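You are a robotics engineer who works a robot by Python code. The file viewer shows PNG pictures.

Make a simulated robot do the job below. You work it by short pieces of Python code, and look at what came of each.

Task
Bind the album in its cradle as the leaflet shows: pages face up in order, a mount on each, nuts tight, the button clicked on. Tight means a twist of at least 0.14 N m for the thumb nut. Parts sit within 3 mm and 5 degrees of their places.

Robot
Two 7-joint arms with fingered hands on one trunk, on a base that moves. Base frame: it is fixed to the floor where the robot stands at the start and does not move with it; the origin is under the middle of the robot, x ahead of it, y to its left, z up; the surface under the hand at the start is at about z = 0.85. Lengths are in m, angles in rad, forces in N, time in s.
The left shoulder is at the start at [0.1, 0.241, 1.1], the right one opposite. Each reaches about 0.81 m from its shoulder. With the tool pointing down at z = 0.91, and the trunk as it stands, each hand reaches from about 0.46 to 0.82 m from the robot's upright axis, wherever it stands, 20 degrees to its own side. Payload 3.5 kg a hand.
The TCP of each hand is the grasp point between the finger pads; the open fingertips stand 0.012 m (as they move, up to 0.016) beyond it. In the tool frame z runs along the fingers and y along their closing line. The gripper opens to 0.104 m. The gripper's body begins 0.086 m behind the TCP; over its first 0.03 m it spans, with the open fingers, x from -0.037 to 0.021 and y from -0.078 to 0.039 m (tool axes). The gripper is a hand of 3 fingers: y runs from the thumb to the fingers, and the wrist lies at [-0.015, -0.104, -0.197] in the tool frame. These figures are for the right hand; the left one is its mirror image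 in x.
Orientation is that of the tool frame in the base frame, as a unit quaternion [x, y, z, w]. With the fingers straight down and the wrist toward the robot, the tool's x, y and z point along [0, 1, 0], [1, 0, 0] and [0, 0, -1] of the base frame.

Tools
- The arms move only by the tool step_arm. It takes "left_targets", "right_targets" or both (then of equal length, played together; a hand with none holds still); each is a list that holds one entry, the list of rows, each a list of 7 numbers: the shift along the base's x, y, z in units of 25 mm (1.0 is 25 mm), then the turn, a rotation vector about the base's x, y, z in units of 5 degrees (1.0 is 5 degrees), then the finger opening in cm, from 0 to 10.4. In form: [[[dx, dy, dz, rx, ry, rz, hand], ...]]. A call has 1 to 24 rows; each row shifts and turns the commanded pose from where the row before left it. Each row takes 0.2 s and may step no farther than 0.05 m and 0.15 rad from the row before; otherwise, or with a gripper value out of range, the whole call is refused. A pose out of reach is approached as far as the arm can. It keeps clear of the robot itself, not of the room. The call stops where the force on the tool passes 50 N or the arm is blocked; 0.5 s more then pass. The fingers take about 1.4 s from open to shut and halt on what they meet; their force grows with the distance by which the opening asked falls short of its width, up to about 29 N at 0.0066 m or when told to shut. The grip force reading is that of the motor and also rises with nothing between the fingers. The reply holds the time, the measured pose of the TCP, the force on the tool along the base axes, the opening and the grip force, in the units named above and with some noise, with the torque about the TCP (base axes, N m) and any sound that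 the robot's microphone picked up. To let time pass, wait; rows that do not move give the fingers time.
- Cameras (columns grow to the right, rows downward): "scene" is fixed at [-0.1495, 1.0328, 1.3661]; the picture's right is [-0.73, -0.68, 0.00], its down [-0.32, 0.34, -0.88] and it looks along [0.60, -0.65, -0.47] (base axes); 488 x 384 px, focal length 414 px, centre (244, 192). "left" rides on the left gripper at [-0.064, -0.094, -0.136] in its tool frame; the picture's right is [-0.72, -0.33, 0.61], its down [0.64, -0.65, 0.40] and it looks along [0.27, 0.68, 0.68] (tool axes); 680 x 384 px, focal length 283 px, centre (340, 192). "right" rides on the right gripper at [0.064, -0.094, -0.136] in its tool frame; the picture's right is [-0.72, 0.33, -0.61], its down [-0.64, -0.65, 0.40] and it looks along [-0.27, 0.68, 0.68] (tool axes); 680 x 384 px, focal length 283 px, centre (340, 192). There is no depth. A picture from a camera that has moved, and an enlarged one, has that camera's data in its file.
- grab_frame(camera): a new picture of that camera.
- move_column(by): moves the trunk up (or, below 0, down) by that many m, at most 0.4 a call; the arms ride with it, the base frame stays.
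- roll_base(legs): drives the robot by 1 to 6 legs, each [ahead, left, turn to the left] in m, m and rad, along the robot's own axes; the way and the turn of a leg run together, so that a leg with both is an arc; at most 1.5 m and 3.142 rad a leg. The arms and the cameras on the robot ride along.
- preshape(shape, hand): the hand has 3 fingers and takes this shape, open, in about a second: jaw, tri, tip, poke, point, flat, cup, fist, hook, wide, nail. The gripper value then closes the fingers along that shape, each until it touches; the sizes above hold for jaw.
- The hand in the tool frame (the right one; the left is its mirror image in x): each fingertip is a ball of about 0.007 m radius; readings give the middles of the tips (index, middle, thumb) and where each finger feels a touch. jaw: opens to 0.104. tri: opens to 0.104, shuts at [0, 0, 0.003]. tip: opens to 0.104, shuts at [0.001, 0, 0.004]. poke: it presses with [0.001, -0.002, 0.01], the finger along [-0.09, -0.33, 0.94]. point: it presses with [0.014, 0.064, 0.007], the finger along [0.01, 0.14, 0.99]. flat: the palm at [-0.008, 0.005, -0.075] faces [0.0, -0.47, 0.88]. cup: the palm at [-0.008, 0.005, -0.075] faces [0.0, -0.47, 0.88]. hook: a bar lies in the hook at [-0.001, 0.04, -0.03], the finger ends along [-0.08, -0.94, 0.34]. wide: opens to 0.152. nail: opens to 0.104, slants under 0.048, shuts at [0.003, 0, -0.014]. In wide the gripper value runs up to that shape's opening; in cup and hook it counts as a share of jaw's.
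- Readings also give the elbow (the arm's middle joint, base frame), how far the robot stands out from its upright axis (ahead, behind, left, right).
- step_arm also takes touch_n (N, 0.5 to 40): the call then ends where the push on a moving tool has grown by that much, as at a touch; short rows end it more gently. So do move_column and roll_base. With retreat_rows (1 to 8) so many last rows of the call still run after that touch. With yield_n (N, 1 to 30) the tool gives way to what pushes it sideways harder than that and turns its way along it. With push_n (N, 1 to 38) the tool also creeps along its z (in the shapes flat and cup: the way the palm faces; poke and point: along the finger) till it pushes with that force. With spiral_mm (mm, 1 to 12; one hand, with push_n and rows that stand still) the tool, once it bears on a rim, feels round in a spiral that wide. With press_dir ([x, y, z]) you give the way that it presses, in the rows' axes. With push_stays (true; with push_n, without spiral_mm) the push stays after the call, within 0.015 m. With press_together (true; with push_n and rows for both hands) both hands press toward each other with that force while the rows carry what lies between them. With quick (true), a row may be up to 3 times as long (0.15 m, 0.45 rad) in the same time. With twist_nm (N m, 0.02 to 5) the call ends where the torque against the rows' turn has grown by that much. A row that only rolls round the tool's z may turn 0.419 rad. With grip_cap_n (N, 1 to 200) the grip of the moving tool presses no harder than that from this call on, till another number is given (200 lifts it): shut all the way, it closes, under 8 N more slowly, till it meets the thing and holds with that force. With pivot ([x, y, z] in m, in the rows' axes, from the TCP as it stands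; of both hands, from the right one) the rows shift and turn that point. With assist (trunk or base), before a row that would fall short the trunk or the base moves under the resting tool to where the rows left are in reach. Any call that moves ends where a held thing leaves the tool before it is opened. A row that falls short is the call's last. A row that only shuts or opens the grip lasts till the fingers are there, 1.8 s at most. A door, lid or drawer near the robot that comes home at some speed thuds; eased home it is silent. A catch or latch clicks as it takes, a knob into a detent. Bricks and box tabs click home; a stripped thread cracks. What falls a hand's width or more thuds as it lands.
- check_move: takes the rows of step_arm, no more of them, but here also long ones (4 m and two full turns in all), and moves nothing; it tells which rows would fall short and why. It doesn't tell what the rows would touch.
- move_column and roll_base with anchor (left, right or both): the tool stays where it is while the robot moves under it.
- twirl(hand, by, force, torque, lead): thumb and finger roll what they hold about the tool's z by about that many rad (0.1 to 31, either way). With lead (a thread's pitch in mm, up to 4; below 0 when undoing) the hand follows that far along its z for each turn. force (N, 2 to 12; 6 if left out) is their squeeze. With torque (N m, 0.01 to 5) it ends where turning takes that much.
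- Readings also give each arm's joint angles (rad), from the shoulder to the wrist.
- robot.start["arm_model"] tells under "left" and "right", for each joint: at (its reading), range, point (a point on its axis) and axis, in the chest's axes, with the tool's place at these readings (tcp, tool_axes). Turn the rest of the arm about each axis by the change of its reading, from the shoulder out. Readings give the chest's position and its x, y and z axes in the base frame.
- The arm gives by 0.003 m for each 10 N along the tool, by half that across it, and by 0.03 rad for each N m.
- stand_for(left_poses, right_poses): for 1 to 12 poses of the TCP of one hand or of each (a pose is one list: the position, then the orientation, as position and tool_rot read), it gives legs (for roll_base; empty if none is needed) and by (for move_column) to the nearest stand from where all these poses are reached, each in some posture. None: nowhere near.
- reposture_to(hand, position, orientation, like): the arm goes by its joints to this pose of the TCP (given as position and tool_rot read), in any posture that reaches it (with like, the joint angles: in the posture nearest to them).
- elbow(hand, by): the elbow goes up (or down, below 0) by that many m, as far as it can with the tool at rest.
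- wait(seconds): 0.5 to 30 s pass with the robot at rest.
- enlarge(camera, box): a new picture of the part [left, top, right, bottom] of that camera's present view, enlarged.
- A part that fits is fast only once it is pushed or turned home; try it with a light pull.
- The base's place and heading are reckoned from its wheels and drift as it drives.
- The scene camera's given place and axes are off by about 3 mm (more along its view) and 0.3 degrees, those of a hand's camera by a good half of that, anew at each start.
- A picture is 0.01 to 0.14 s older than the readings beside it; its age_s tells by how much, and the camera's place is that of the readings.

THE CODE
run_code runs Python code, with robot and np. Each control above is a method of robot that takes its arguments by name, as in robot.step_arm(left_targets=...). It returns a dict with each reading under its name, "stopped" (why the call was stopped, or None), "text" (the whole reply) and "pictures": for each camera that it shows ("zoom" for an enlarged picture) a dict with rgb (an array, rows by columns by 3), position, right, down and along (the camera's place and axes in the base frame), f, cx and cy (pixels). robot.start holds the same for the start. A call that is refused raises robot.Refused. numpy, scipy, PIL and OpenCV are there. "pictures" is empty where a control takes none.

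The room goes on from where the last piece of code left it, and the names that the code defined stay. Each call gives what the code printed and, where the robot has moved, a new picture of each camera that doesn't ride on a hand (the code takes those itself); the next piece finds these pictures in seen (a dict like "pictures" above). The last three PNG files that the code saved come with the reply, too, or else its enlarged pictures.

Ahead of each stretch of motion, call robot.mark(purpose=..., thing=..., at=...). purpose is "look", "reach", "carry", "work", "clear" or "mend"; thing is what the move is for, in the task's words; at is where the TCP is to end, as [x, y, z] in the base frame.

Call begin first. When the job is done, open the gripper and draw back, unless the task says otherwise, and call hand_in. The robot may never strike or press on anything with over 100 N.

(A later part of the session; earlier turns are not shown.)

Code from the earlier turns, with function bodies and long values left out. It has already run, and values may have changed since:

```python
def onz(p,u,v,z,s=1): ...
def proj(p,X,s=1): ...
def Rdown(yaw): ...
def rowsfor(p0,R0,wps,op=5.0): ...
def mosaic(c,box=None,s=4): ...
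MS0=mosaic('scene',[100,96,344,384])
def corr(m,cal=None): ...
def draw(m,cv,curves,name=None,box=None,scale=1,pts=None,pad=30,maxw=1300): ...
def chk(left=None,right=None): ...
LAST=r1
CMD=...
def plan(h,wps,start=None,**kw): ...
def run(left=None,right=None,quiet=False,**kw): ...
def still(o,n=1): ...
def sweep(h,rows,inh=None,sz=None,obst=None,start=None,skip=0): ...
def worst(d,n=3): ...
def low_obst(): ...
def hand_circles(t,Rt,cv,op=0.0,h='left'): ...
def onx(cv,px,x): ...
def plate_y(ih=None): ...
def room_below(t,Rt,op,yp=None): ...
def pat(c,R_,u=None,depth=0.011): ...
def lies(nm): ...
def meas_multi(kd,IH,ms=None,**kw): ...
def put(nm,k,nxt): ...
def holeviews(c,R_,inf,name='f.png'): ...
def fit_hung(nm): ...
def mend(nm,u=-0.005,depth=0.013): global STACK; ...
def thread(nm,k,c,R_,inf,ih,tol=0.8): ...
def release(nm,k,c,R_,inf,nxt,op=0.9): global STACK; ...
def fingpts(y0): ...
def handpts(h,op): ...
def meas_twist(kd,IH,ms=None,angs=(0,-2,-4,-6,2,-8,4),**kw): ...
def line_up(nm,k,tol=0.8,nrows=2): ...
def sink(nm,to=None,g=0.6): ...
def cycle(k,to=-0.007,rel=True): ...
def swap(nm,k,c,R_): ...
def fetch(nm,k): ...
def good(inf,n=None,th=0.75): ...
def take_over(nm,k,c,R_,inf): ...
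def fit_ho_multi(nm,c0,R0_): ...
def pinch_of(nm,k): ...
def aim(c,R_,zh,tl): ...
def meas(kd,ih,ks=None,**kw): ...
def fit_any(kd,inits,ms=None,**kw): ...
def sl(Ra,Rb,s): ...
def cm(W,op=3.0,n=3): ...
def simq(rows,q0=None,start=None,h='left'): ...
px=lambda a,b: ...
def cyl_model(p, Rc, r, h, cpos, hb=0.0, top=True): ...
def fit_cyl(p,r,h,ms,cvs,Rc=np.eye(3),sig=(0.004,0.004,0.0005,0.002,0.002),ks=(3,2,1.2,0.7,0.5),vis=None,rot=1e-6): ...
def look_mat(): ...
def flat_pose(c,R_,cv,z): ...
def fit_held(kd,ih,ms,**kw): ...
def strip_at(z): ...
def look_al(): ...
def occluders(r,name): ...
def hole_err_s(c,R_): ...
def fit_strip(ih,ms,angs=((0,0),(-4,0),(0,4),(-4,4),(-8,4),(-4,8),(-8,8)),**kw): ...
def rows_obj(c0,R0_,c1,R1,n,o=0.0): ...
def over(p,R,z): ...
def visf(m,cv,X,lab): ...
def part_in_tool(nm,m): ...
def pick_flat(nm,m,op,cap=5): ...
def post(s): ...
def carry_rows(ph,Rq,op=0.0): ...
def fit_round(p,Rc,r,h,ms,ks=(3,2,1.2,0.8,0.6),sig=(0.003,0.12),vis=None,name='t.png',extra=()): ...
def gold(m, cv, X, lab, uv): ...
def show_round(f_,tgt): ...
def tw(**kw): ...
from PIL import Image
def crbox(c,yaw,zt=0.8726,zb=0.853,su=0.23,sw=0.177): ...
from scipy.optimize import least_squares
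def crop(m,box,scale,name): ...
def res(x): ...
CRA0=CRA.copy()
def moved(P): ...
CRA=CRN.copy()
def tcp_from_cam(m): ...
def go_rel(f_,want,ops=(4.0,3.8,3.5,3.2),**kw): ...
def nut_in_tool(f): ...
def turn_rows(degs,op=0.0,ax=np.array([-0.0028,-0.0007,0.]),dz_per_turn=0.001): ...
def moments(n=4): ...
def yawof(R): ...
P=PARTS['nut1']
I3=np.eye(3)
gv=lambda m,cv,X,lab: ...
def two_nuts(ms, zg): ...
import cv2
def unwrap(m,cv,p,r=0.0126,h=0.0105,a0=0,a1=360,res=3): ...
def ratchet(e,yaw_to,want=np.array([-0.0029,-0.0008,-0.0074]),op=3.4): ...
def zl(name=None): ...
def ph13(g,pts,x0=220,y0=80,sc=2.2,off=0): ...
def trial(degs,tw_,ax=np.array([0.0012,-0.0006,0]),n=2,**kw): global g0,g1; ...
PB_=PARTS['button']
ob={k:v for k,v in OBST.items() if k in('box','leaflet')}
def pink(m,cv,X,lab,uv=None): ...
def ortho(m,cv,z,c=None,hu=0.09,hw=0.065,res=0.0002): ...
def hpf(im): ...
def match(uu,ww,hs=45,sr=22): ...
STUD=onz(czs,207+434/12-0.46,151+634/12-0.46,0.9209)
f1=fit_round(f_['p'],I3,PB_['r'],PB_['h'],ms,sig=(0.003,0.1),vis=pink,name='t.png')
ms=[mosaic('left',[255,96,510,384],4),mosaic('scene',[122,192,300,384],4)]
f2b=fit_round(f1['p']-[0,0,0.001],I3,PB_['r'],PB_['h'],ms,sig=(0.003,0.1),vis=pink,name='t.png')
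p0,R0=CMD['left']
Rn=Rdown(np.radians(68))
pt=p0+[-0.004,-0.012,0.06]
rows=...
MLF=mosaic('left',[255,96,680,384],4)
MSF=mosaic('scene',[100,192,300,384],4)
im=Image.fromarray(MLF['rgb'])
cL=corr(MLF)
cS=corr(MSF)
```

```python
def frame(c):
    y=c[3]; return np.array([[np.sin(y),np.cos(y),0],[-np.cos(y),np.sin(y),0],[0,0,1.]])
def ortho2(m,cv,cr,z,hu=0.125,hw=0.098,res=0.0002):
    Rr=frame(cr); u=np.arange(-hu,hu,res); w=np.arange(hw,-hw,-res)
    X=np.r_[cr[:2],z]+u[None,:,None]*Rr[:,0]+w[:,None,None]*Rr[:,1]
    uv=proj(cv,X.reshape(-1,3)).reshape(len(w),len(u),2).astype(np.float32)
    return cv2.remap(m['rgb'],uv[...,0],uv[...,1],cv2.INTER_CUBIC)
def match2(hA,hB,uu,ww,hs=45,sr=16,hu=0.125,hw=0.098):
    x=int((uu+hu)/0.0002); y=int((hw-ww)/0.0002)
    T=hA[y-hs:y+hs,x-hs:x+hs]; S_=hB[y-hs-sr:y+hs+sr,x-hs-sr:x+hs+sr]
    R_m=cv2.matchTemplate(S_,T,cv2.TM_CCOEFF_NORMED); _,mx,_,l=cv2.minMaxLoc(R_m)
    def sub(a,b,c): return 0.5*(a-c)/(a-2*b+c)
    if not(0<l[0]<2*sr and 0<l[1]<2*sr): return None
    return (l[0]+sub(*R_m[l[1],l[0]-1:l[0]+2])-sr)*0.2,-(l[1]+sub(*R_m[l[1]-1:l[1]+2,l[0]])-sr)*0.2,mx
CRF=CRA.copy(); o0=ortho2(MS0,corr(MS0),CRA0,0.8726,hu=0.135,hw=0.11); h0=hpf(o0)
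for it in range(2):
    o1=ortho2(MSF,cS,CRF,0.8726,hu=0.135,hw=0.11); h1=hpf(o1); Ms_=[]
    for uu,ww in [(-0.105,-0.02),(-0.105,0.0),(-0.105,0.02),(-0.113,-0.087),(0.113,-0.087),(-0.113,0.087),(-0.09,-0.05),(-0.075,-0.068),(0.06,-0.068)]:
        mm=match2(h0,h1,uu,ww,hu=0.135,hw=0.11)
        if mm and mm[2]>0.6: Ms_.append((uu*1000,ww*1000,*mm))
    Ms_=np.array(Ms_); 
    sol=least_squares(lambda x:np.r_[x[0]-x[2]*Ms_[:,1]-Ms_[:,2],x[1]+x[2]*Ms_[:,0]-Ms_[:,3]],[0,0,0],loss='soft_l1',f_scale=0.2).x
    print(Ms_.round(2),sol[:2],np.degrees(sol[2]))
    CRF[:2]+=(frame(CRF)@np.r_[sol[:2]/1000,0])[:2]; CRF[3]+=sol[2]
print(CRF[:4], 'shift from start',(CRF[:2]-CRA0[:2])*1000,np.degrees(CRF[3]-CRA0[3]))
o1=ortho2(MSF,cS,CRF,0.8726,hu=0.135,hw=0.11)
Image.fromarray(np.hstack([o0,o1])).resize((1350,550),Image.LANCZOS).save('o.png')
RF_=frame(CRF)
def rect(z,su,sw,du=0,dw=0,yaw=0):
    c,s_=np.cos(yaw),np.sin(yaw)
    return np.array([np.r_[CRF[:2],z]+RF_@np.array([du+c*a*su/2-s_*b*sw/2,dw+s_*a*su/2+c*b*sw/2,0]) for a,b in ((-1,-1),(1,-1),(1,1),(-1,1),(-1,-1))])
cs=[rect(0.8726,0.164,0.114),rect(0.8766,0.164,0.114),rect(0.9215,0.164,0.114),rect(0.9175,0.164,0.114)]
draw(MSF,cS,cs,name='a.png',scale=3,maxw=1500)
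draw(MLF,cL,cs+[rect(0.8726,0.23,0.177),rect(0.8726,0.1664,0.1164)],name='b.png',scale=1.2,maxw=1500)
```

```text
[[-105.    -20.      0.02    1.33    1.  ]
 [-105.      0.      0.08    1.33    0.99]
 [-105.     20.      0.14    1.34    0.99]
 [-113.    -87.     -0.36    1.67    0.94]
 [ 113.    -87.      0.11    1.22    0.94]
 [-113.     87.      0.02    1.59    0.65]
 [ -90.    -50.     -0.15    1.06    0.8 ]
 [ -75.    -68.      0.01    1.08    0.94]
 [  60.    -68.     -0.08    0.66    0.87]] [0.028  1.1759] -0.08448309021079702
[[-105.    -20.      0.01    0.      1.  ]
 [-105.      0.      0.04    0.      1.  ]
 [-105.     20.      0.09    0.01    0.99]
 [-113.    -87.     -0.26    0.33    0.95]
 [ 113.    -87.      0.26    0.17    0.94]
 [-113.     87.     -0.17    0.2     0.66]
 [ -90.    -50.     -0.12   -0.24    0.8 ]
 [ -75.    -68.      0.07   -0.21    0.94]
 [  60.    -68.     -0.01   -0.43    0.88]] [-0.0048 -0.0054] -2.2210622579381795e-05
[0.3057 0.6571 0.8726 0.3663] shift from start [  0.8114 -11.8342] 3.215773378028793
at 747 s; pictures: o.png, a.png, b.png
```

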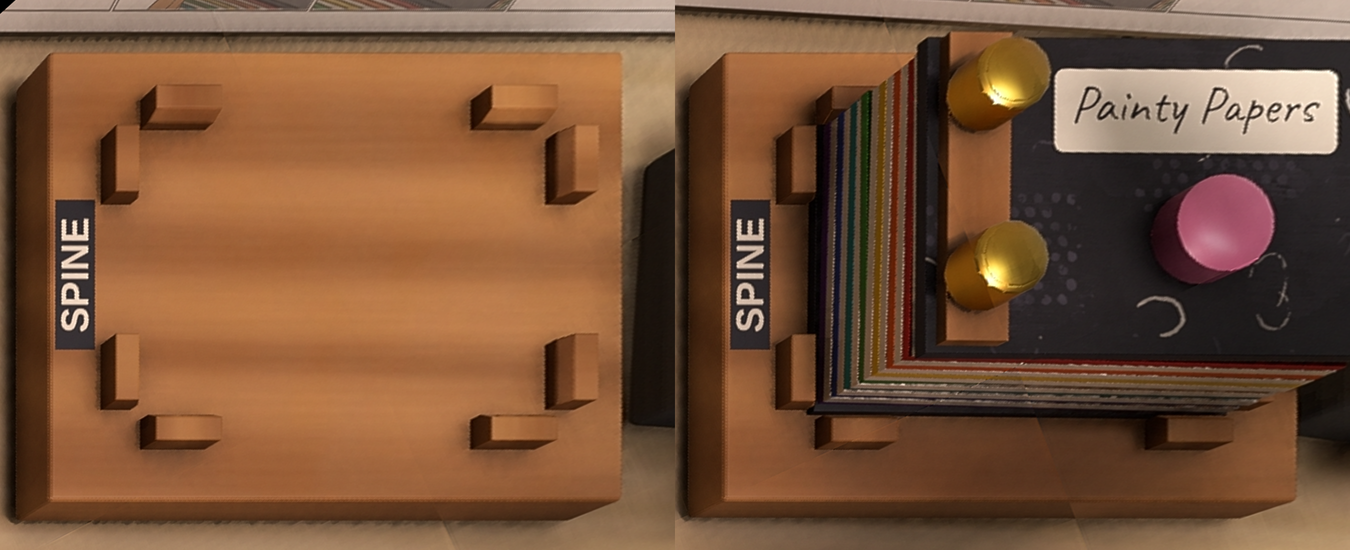

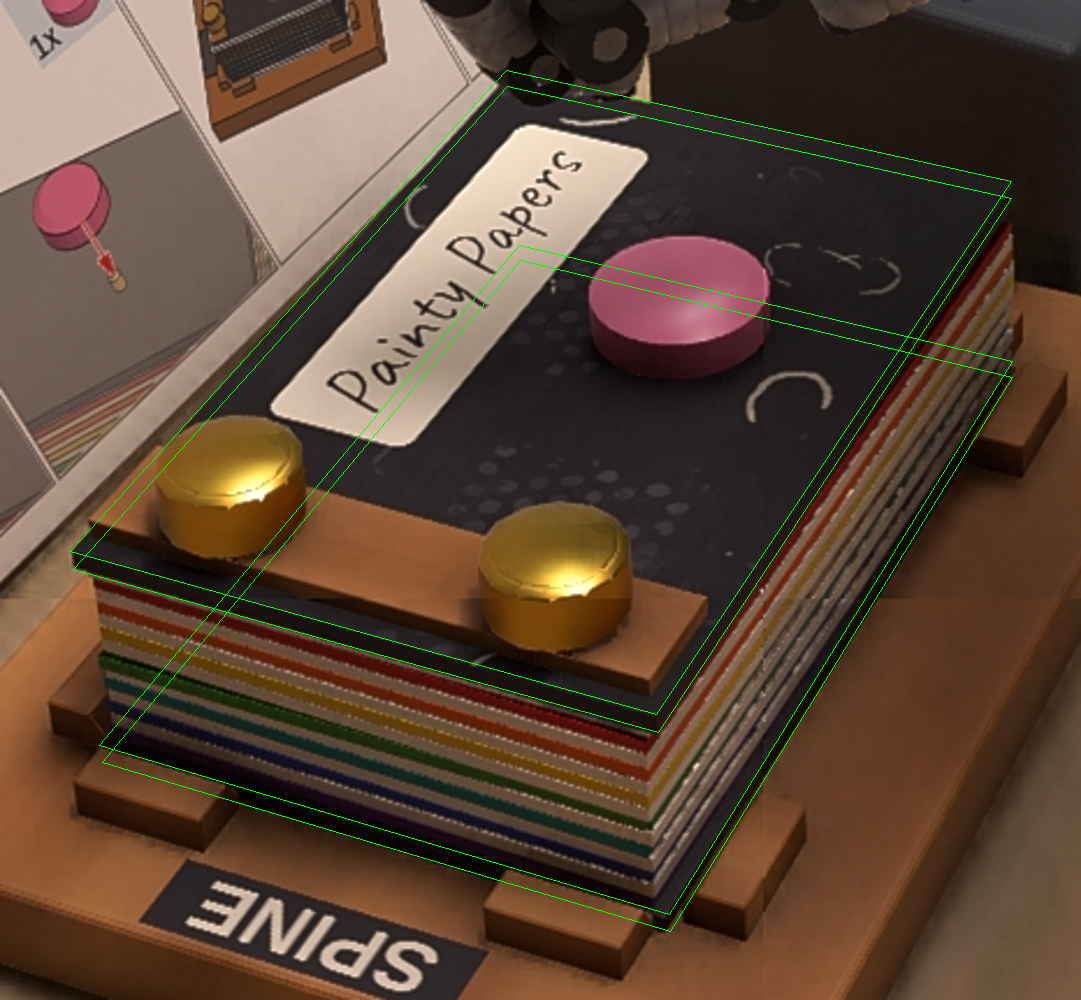

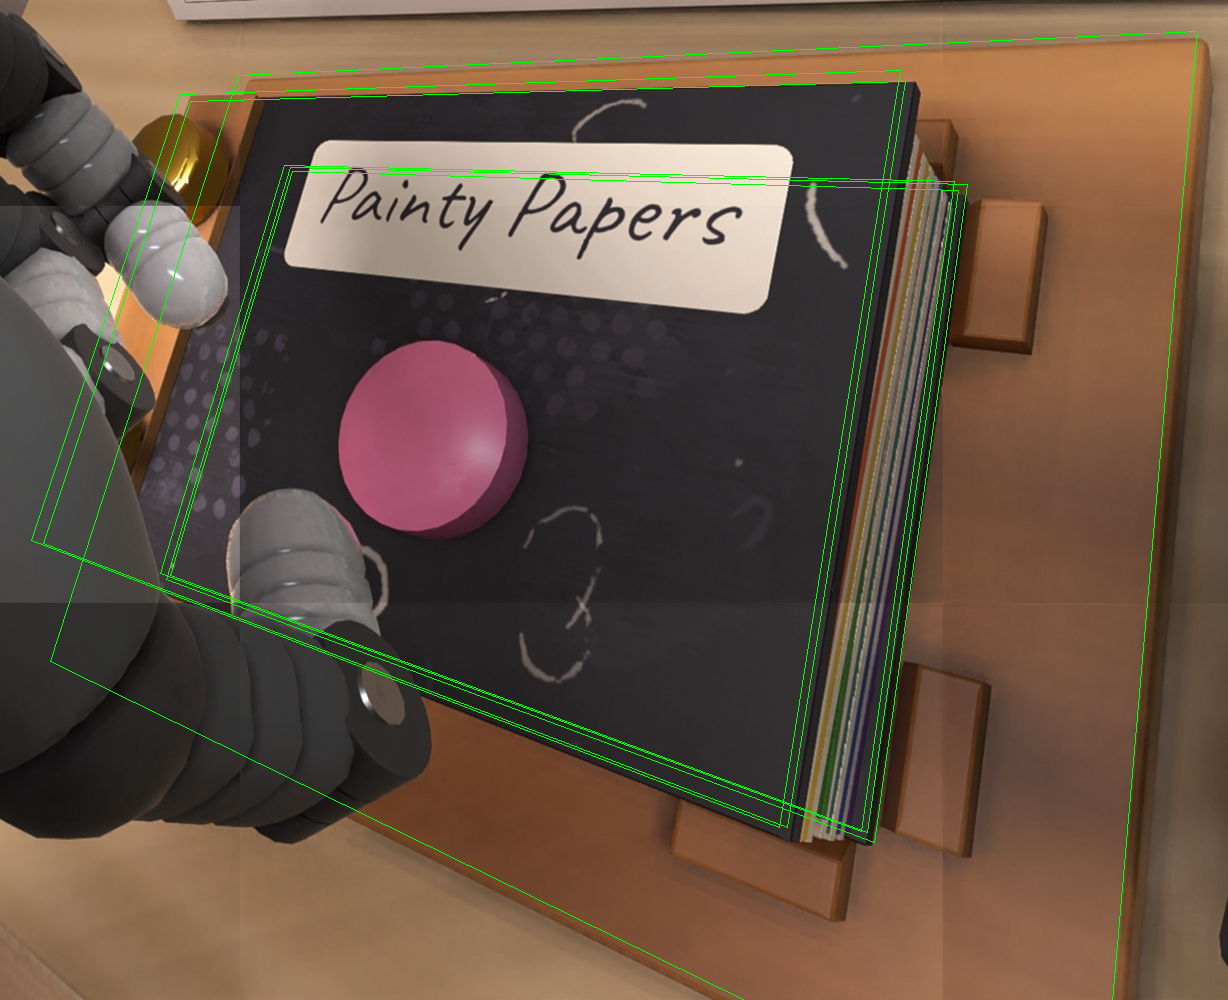

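```python
def Zs(box):
    z=robot.enlarge(camera='scene',box=box)['pictures']['zoom']; z['name']='scene'; return z
z1=Zs([170,275,251,339]); z2=Zs([195,230,276,294]); z3=Zs([135,262,216,326])
zl_=[0.8766+0.003*k*(0.9175-0.8766)/0.042 for k in range(15)]
cs=[rect(z,0.160,0.110) for z in zl_[1::2]]+[rect(0.8766,0.164,0.114),rect(0.9175,0.164,0.114)]
def drawz(z,cs,name,crop,sc):
    cv=corr(z); im=Image.fromarray(z['rgb']).crop(crop); im=im.resize((im.width*sc,im.height*sc),Image.BICUBIC)
    im=Image.fromarray((255*(np.asarray(im)/255.)**0.75).astype(np.uint8))
    from PIL import ImageDraw
    d=ImageDraw.Draw(im)
    for c in cs:
        uv=(proj(cv,c[[3,0,1]])+0.5-np.array(crop[:2]))*sc
        d.line([tuple(x) for x in uv],fill=(0,255,0))
    im.save(name)
drawz(z1,cs,'a.png',(140,110,340,340),5)
drawz(z2,cs,'b.png',(230,60,400,280),5)
drawz(z3,cs,'c.png',(50,100,220,300),5)
```

```text
at 747 s; pictures: a.png, b.png, c.png
```

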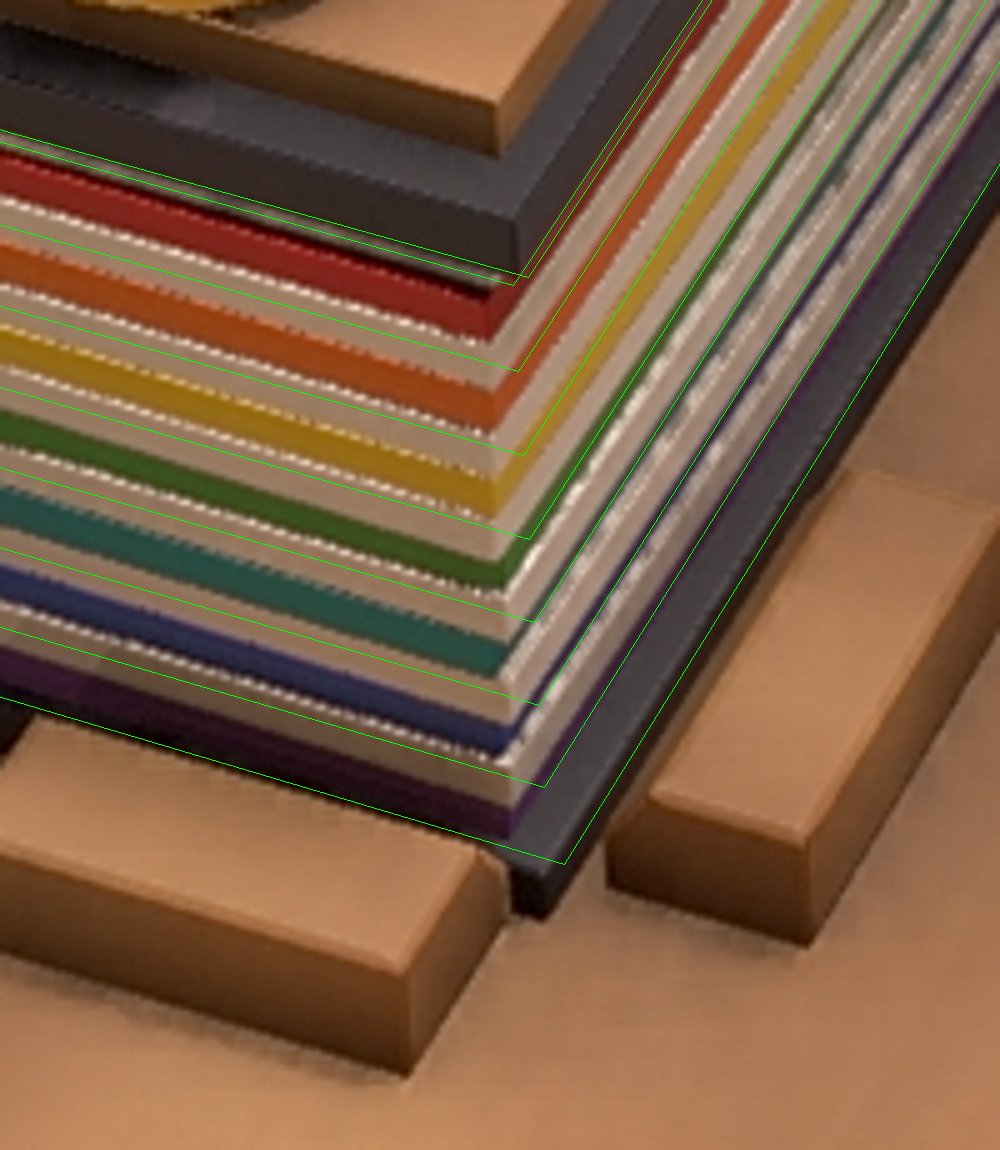

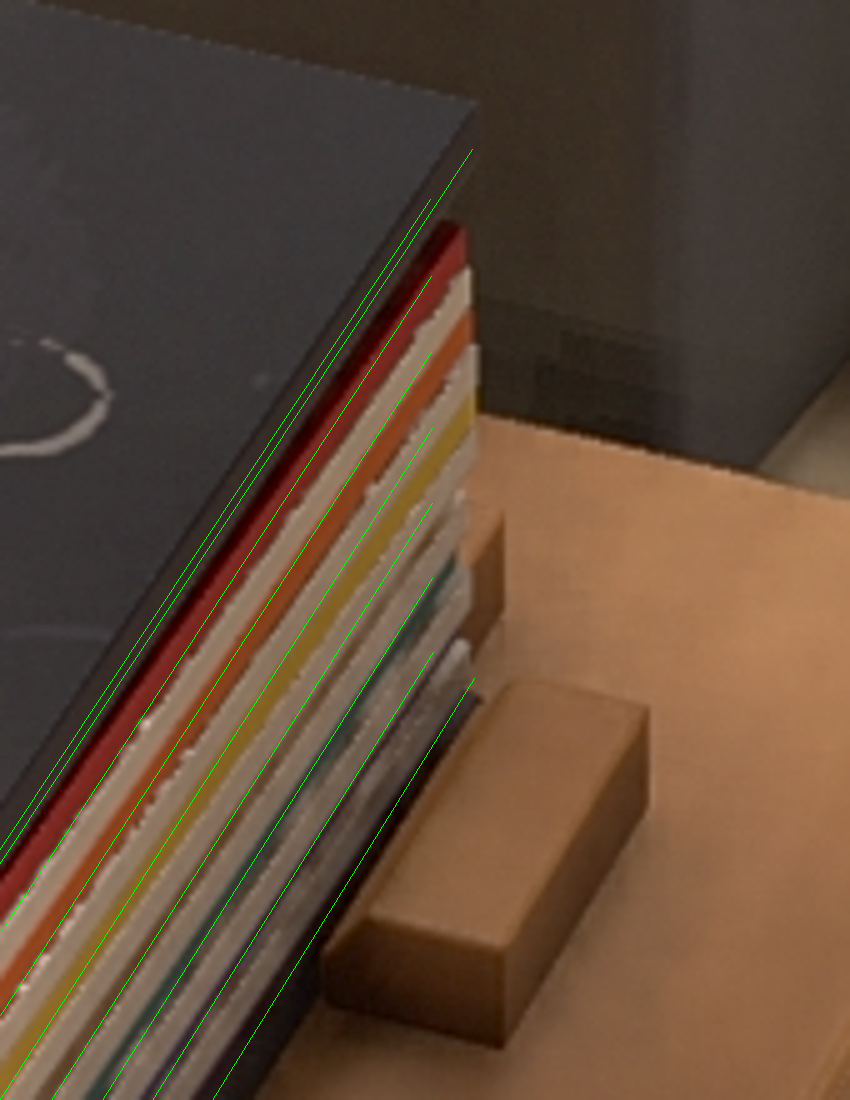

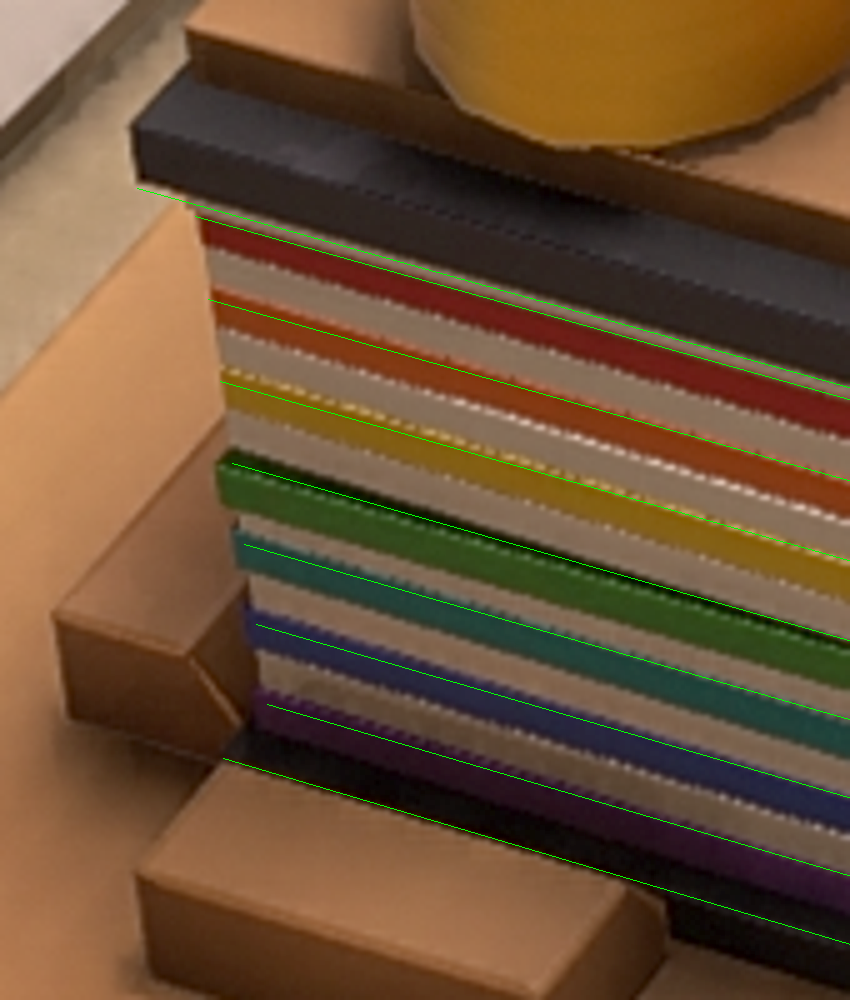

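```python
def loc(z,crop,u,v,zz,sc=5):
    P_=onz(corr(z),u/sc+crop[0]-0.5,v/sc+crop[1]-0.5,zz); return (RF_.T@(P_-CRF[:3]))[:2]*1000
c1,c2,c3=(140,110),(230,60),(50,100)
obs={'red':(13,(490,295),(465,228),(198,218)),'mount6':(12,(493,343),(471,268),(206,246)),'orange':(11,(495,390),(473,313),(212,288)),'mount5':(10,(495,433),(478,345),(216,325)),
'yellow':(9,(495,480),(477,392),(222,367)),'mount4':(8,(496,517),(479,430),(228,405)),'green':(7,(505,562),None,(216,468)),'mount3':(6,(508,592),(463,492),None),
'teal':(5,(500,645),(458,555),(233,535)),'mount2':(4,(502,682),(470,568),(240,565)),'blue':(3,(508,725),None,(245,603)),'mount1':(2,(512,760),(468,643),(255,640)),'purple':(1,(512,806),None,(253,688))}
def pose(pts,nom):
    pts=np.array(pts); nom=np.array(nom)
    s=least_squares(lambda x:(nom@np.array([[np.cos(x[2]),np.sin(x[2])],[-np.sin(x[2]),np.cos(x[2])]])+x[:2]-pts).ravel(),[0,0,0])
    return s.x[:2].round(1),round(float(np.hypot(*s.x[:2])),1),round(np.degrees(s.x[2]),2),'res',np.abs(s.fun).max().round(1)
for k,(i,a_,b_,c_) in obs.items():
    pts=[loc(z1,c1,*a_,zl_[i])]; nom=[(-80,-55)]
    if b_: pts.append(loc(z2,c2,*b_,zl_[i])); nom.append((80,-55))
    if c_: pts.append(loc(z3,c3,*c_,zl_[i])); nom.append((-80,55))
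    print(k,pose(pts,nom),np.round(np.array(pts)-nom,1).tolist())
pts=[loc(z1,c1,516,220,0.9215),loc(z2,c2,477,102,0.9215),loc(z3,c3,132,127,0.9215)]; nom=[(-82,-57),(82,-57),(-82,57)]
print('front',pose(pts,nom),np.round(np.array(pts)-nom,1).tolist())
pts=[loc(z1,c1,545,872,0.8766),loc(z2,c2,485,700,0.8766)]; nom=[(-82,-57),(82,-57)]
print('back',pose(pts,nom),np.round(np.array(pts)-nom,1).tolist())
pts=[loc(z1,c1,497,102,0.9245),loc(z3,c3,186,33,0.9245)]; nom=[(-11,-55),(-11,55)]
print('strip',pose(np.array(pts)+[67,0],nom))
for nm,g_,r_,h_,vis in (('near nut',np.r_[0.2513,0.709,0.9265],P['r'],P['h'],gv),('far nut',np.r_[0.3108,0.732,0.9265],P['r'],P['h'],gv),('button',np.r_[0.2965,0.638,0.922],PB_['r'],PB_['h'],pink)):
    ff=fit_cyl(g_,r_,h_,[MSF],[cS],sig=(0.004,0.004,1e-5,1e-5,1e-5),vis=vis); print(nm,(RF_.T@(ff['p']-CRF[:3])*1000).round(1),ff['inl'])
```

```text
red (array([-0.7, -1.3]), 1.5, np.float64(-1.09), 'res', np.float64(0.7)) [[-1.1, 0.8], [-2.1, -3.1], [-0.1, -0.2]]
mount6 (array([-0.4, -1.5]), 1.6, np.float64(-1.42), 'res', np.float64(0.4)) [[-1.4, 0.6], [-2.1, -3.5], [0.9, 0.3]]
orange (array([-0.7, -1.7]), 1.9, np.float64(-1.56), 'res', np.float64(0.5)) [[-1.7, 0.5], [-2.7, -3.8], [0.9, 0.3]]
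mount5 (array([-0.4, -1.6]), 1.7, np.float64(-1.6), 'res', np.float64(0.1)) [[-1.8, 0.7], [-2.0, -3.9], [1.1, 0.6]]
yellow (array([-0.8, -1.8]), 2.0, np.float64(-1.76), 'res', np.float64(0.4)) [[-2.1, 0.6], [-2.9, -4.1], [1.1, 0.6]]
mount4 (array([-0.6, -1.8]), 1.8, np.float64(-1.83), 'res', np.float64(0.5)) [[-1.8, 0.9], [-2.8, -4.2], [1.3, 0.7]]
green (array([-1.3, -0.4]), 1.3, np.float64(-0.66), 'res', np.float64(0.1)) [[-1.9, 0.5], [-0.6, 0.6]]
mount3 (array([-0.2, -1. ]), 1.0, np.float64(-1.3), 'res', np.float64(0.3)) [[-1.1, 0.8], [-1.8, -2.8]]
teal (array([-1.5, -1.3]), 2.0, np.float64(-1.7), 'res', np.float64(1.2)) [[-2.1, 1.0], [-4.4, -3.4], [0.4, 1.0]]
mount2 (array([-0.3, -1. ]), 1.0, np.float64(-1.58), 'res', np.float64(0.2)) [[-1.8, 1.2], [-1.8, -3.2], [1.1, 1.4]]
blue (array([-0.3, -1. ]), 1.1, np.float64(-1.62), 'res', np.float64(0.3)) [[-1.9, 0.9], [1.3, 1.5]]
mount1 (array([-0.1, -0.9]), 0.9, np.float64(-1.59), 'res', np.float64(0.2)) [[-1.4, 1.1], [-1.9, -3.1], [1.5, 1.5]]
purple (array([-0.5, -0.6]), 0.8, np.float64(-1.37), 'res', np.float64(0.3)) [[-1.8, 1.0], [0.8, 1.5]]
front (array([-0. , -0.2]), 0.2, np.float64(-0.29), 'res', np.float64(0.2)) [[-0.3, 0.4], [-0.4, -0.5], [0.4, 0.1]]
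back (array([-0.6, -0.4]), 0.7, np.float64(-0.76), 'res', np.float64(0.5)) [[-0.9, 0.7], [-1.8, -1.4]]
strip (array([0.8, 1.4]), 1.6, np.float64(-0.42), 'res', np.float64(0.1))
near nut [-67.7 -31.4  53.9] (40, 0.9)
far nut [-66.9  32.5  53.9] (42, 0.93)
button [ 15.4 -15.1  49.4] (46, 1.0)
at 747 s; pictures: none, as the robot has not moved
```

```python
p0,R0=CMD['left']; pt=np.array([0.315,0.555,1.10])
rows=np.array(plan('left',[(p0+[0.002,-0.008,0.05],R0,(0.4,0.4)),(pt,Rdown(np.radians(58)),(0,0))],v=(0.025,0.03),op=9.5))
rows[0,6]=4.5
rr=np.zeros_like(rows); rr[:,6]=9.5
ck=chk(left=rows.tolist()); print(rows.round(2),ck,worst(sweep('left',rows.tolist(),obst=ob),5))
assert 'every' in ck[1]
robot.mark(purpose='clear',thing='album',at=[float(v) for v in pt])
r=run(left=rows.tolist(),right=rr.tolist())
MSE=mosaic('scene',[100,192,300,384],4); Image.fromarray(MSE['rgb']).save('b.png')
now=robot.grab_frame(camera='scene')['pictures']['scene']['rgb']; st_=robot.start['pictures']['scene']['rgb']
Image.fromarray(np.hstack([st_,now])).resize((1464,576),Image.LANCZOS).save('a.png')
z=robot.enlarge(camera='scene',box=[170,70,410,220])['pictures']['zoom']; Image.fromarray(z['rgb']).resize((976,768),Image.LANCZOS).save('c.png')
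```

```text
[[ 0.03 -0.1   0.63  0.    0.    0.    4.5 ]
 [ 0.05 -0.17  0.89  0.   -0.   -0.03  9.5 ]
 [ 0.14 -0.41  0.82  0.02 -0.03 -0.27  9.5 ]
 [ 0.22 -0.63  0.85  0.04 -0.05 -0.48  9.5 ]
 [ 0.24 -0.68  0.81  0.04 -0.06 -0.54  9.5 ]
 [ 0.2  -0.57  0.68  0.03 -0.05 -0.45  9.5 ]
 [ 0.11 -0.32  0.37  0.02 -0.03 -0.25  9.5 ]] (7, 'every row is in reach') [('box', (0.081, 1)), ('leaflet', (0.147, 1))]
  err left [-0.8 -0.6  0.3] [ 0.14  0.08 -0.05]
  err right [ 2.6 -0.3  1. ] [ 0.09 -0.07 -0.11]
t=748.6 stopped=None
 left p=[0.3142, 0.5544, 1.1003] F=[-0.5, -0.1, 0.2] M=[-0.01, 0.02, 0.02] op=0.0922 gf=0.1 q=[2.52, 1.21, -1.61, 2.22, -1.64, 2.02, -1.53]
   left joints allow a turn about the tool's z of=[1.222, -1.571]
 right p=[0.5776, -0.0815, 1.0669] F=[0.4, 0.2, -0.2] M=[0.0, -0.02, -0.02] op=0.0937 gf=0.0 q=[1.74, 1.13, -0.92, 1.98, 1.28, -1.71, 0.81]
   right joints allow a turn about the tool's z of=[2.269, -2.094] 
 left joints allow a turn about the tool's z of: [1.222, -1.571]
right joints allow a turn about the tool's z of: [2.269, -2.094]
at 749 s; pictures: scene, b.png, a.png, c.png
```

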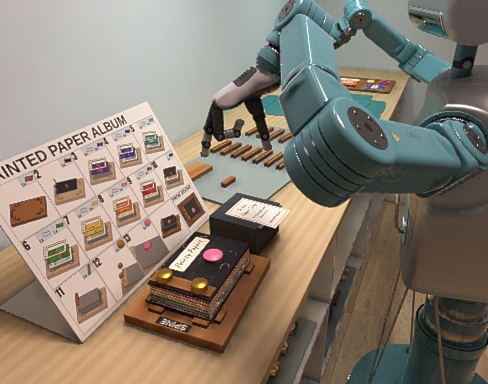

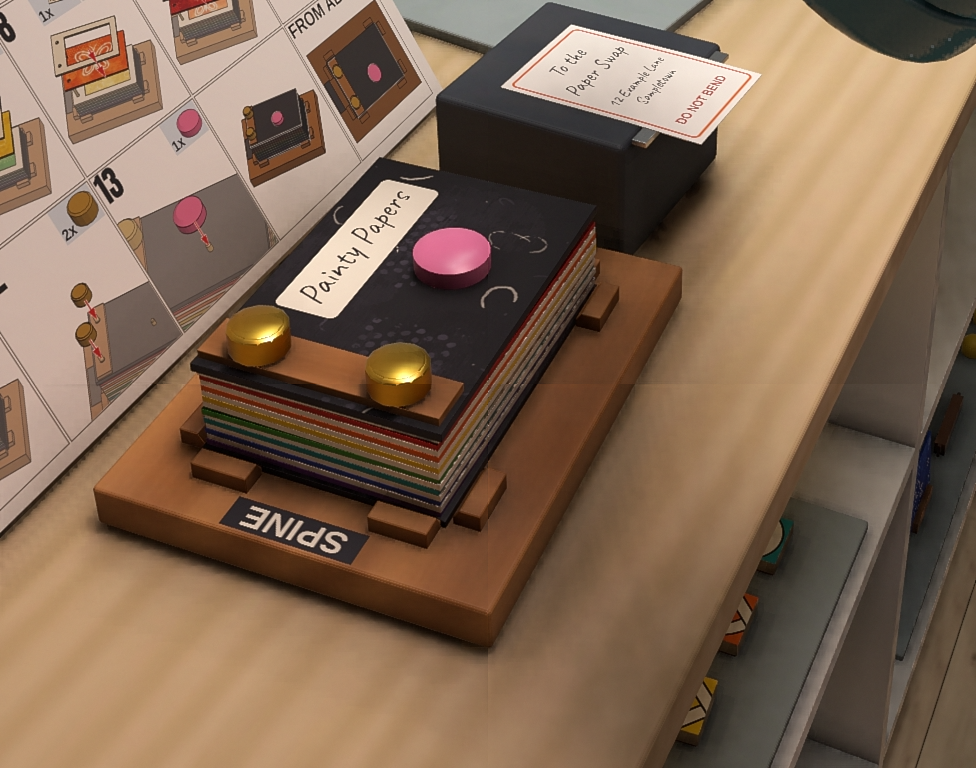

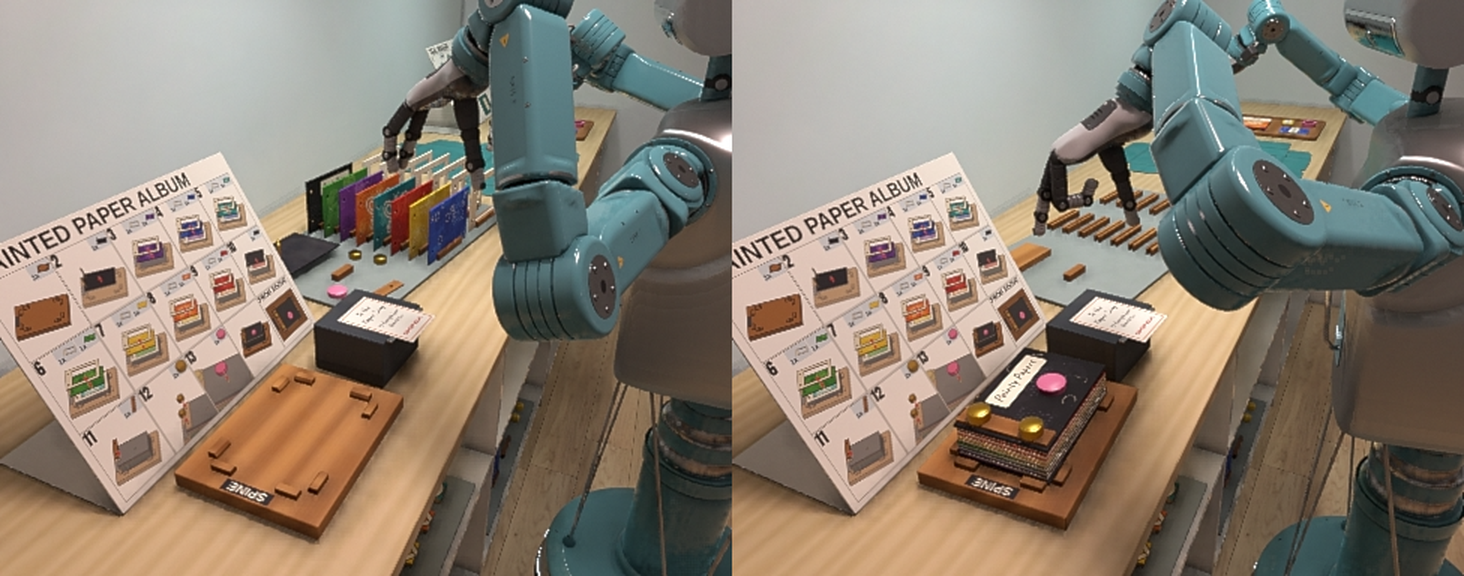

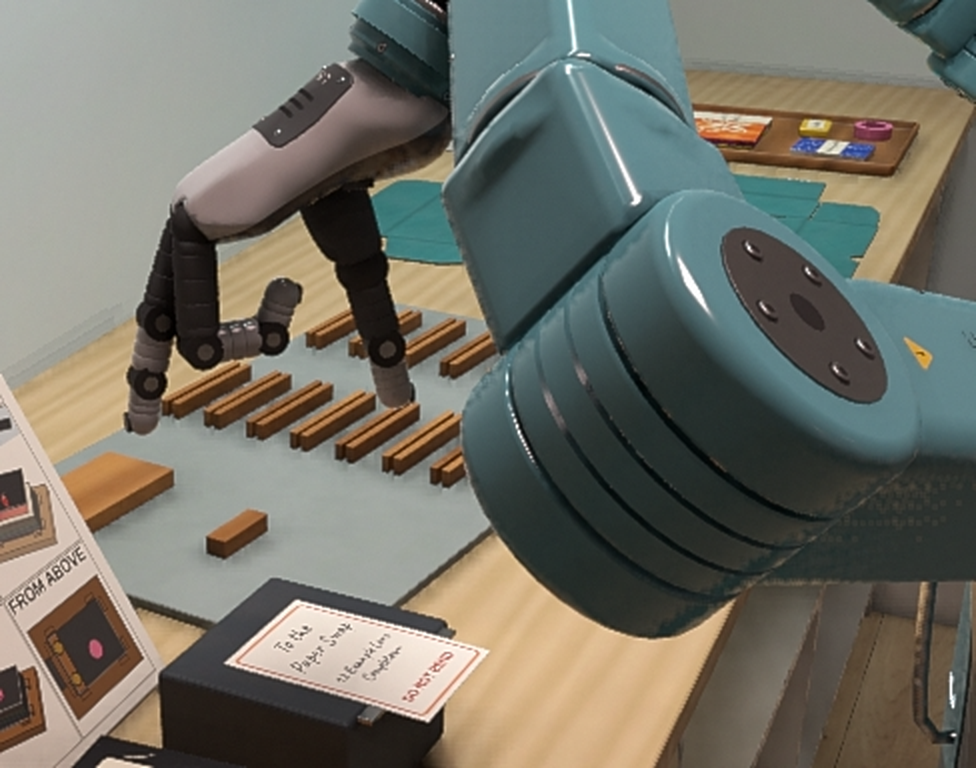

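Request:
hand_in()

```text
Handed in.
```

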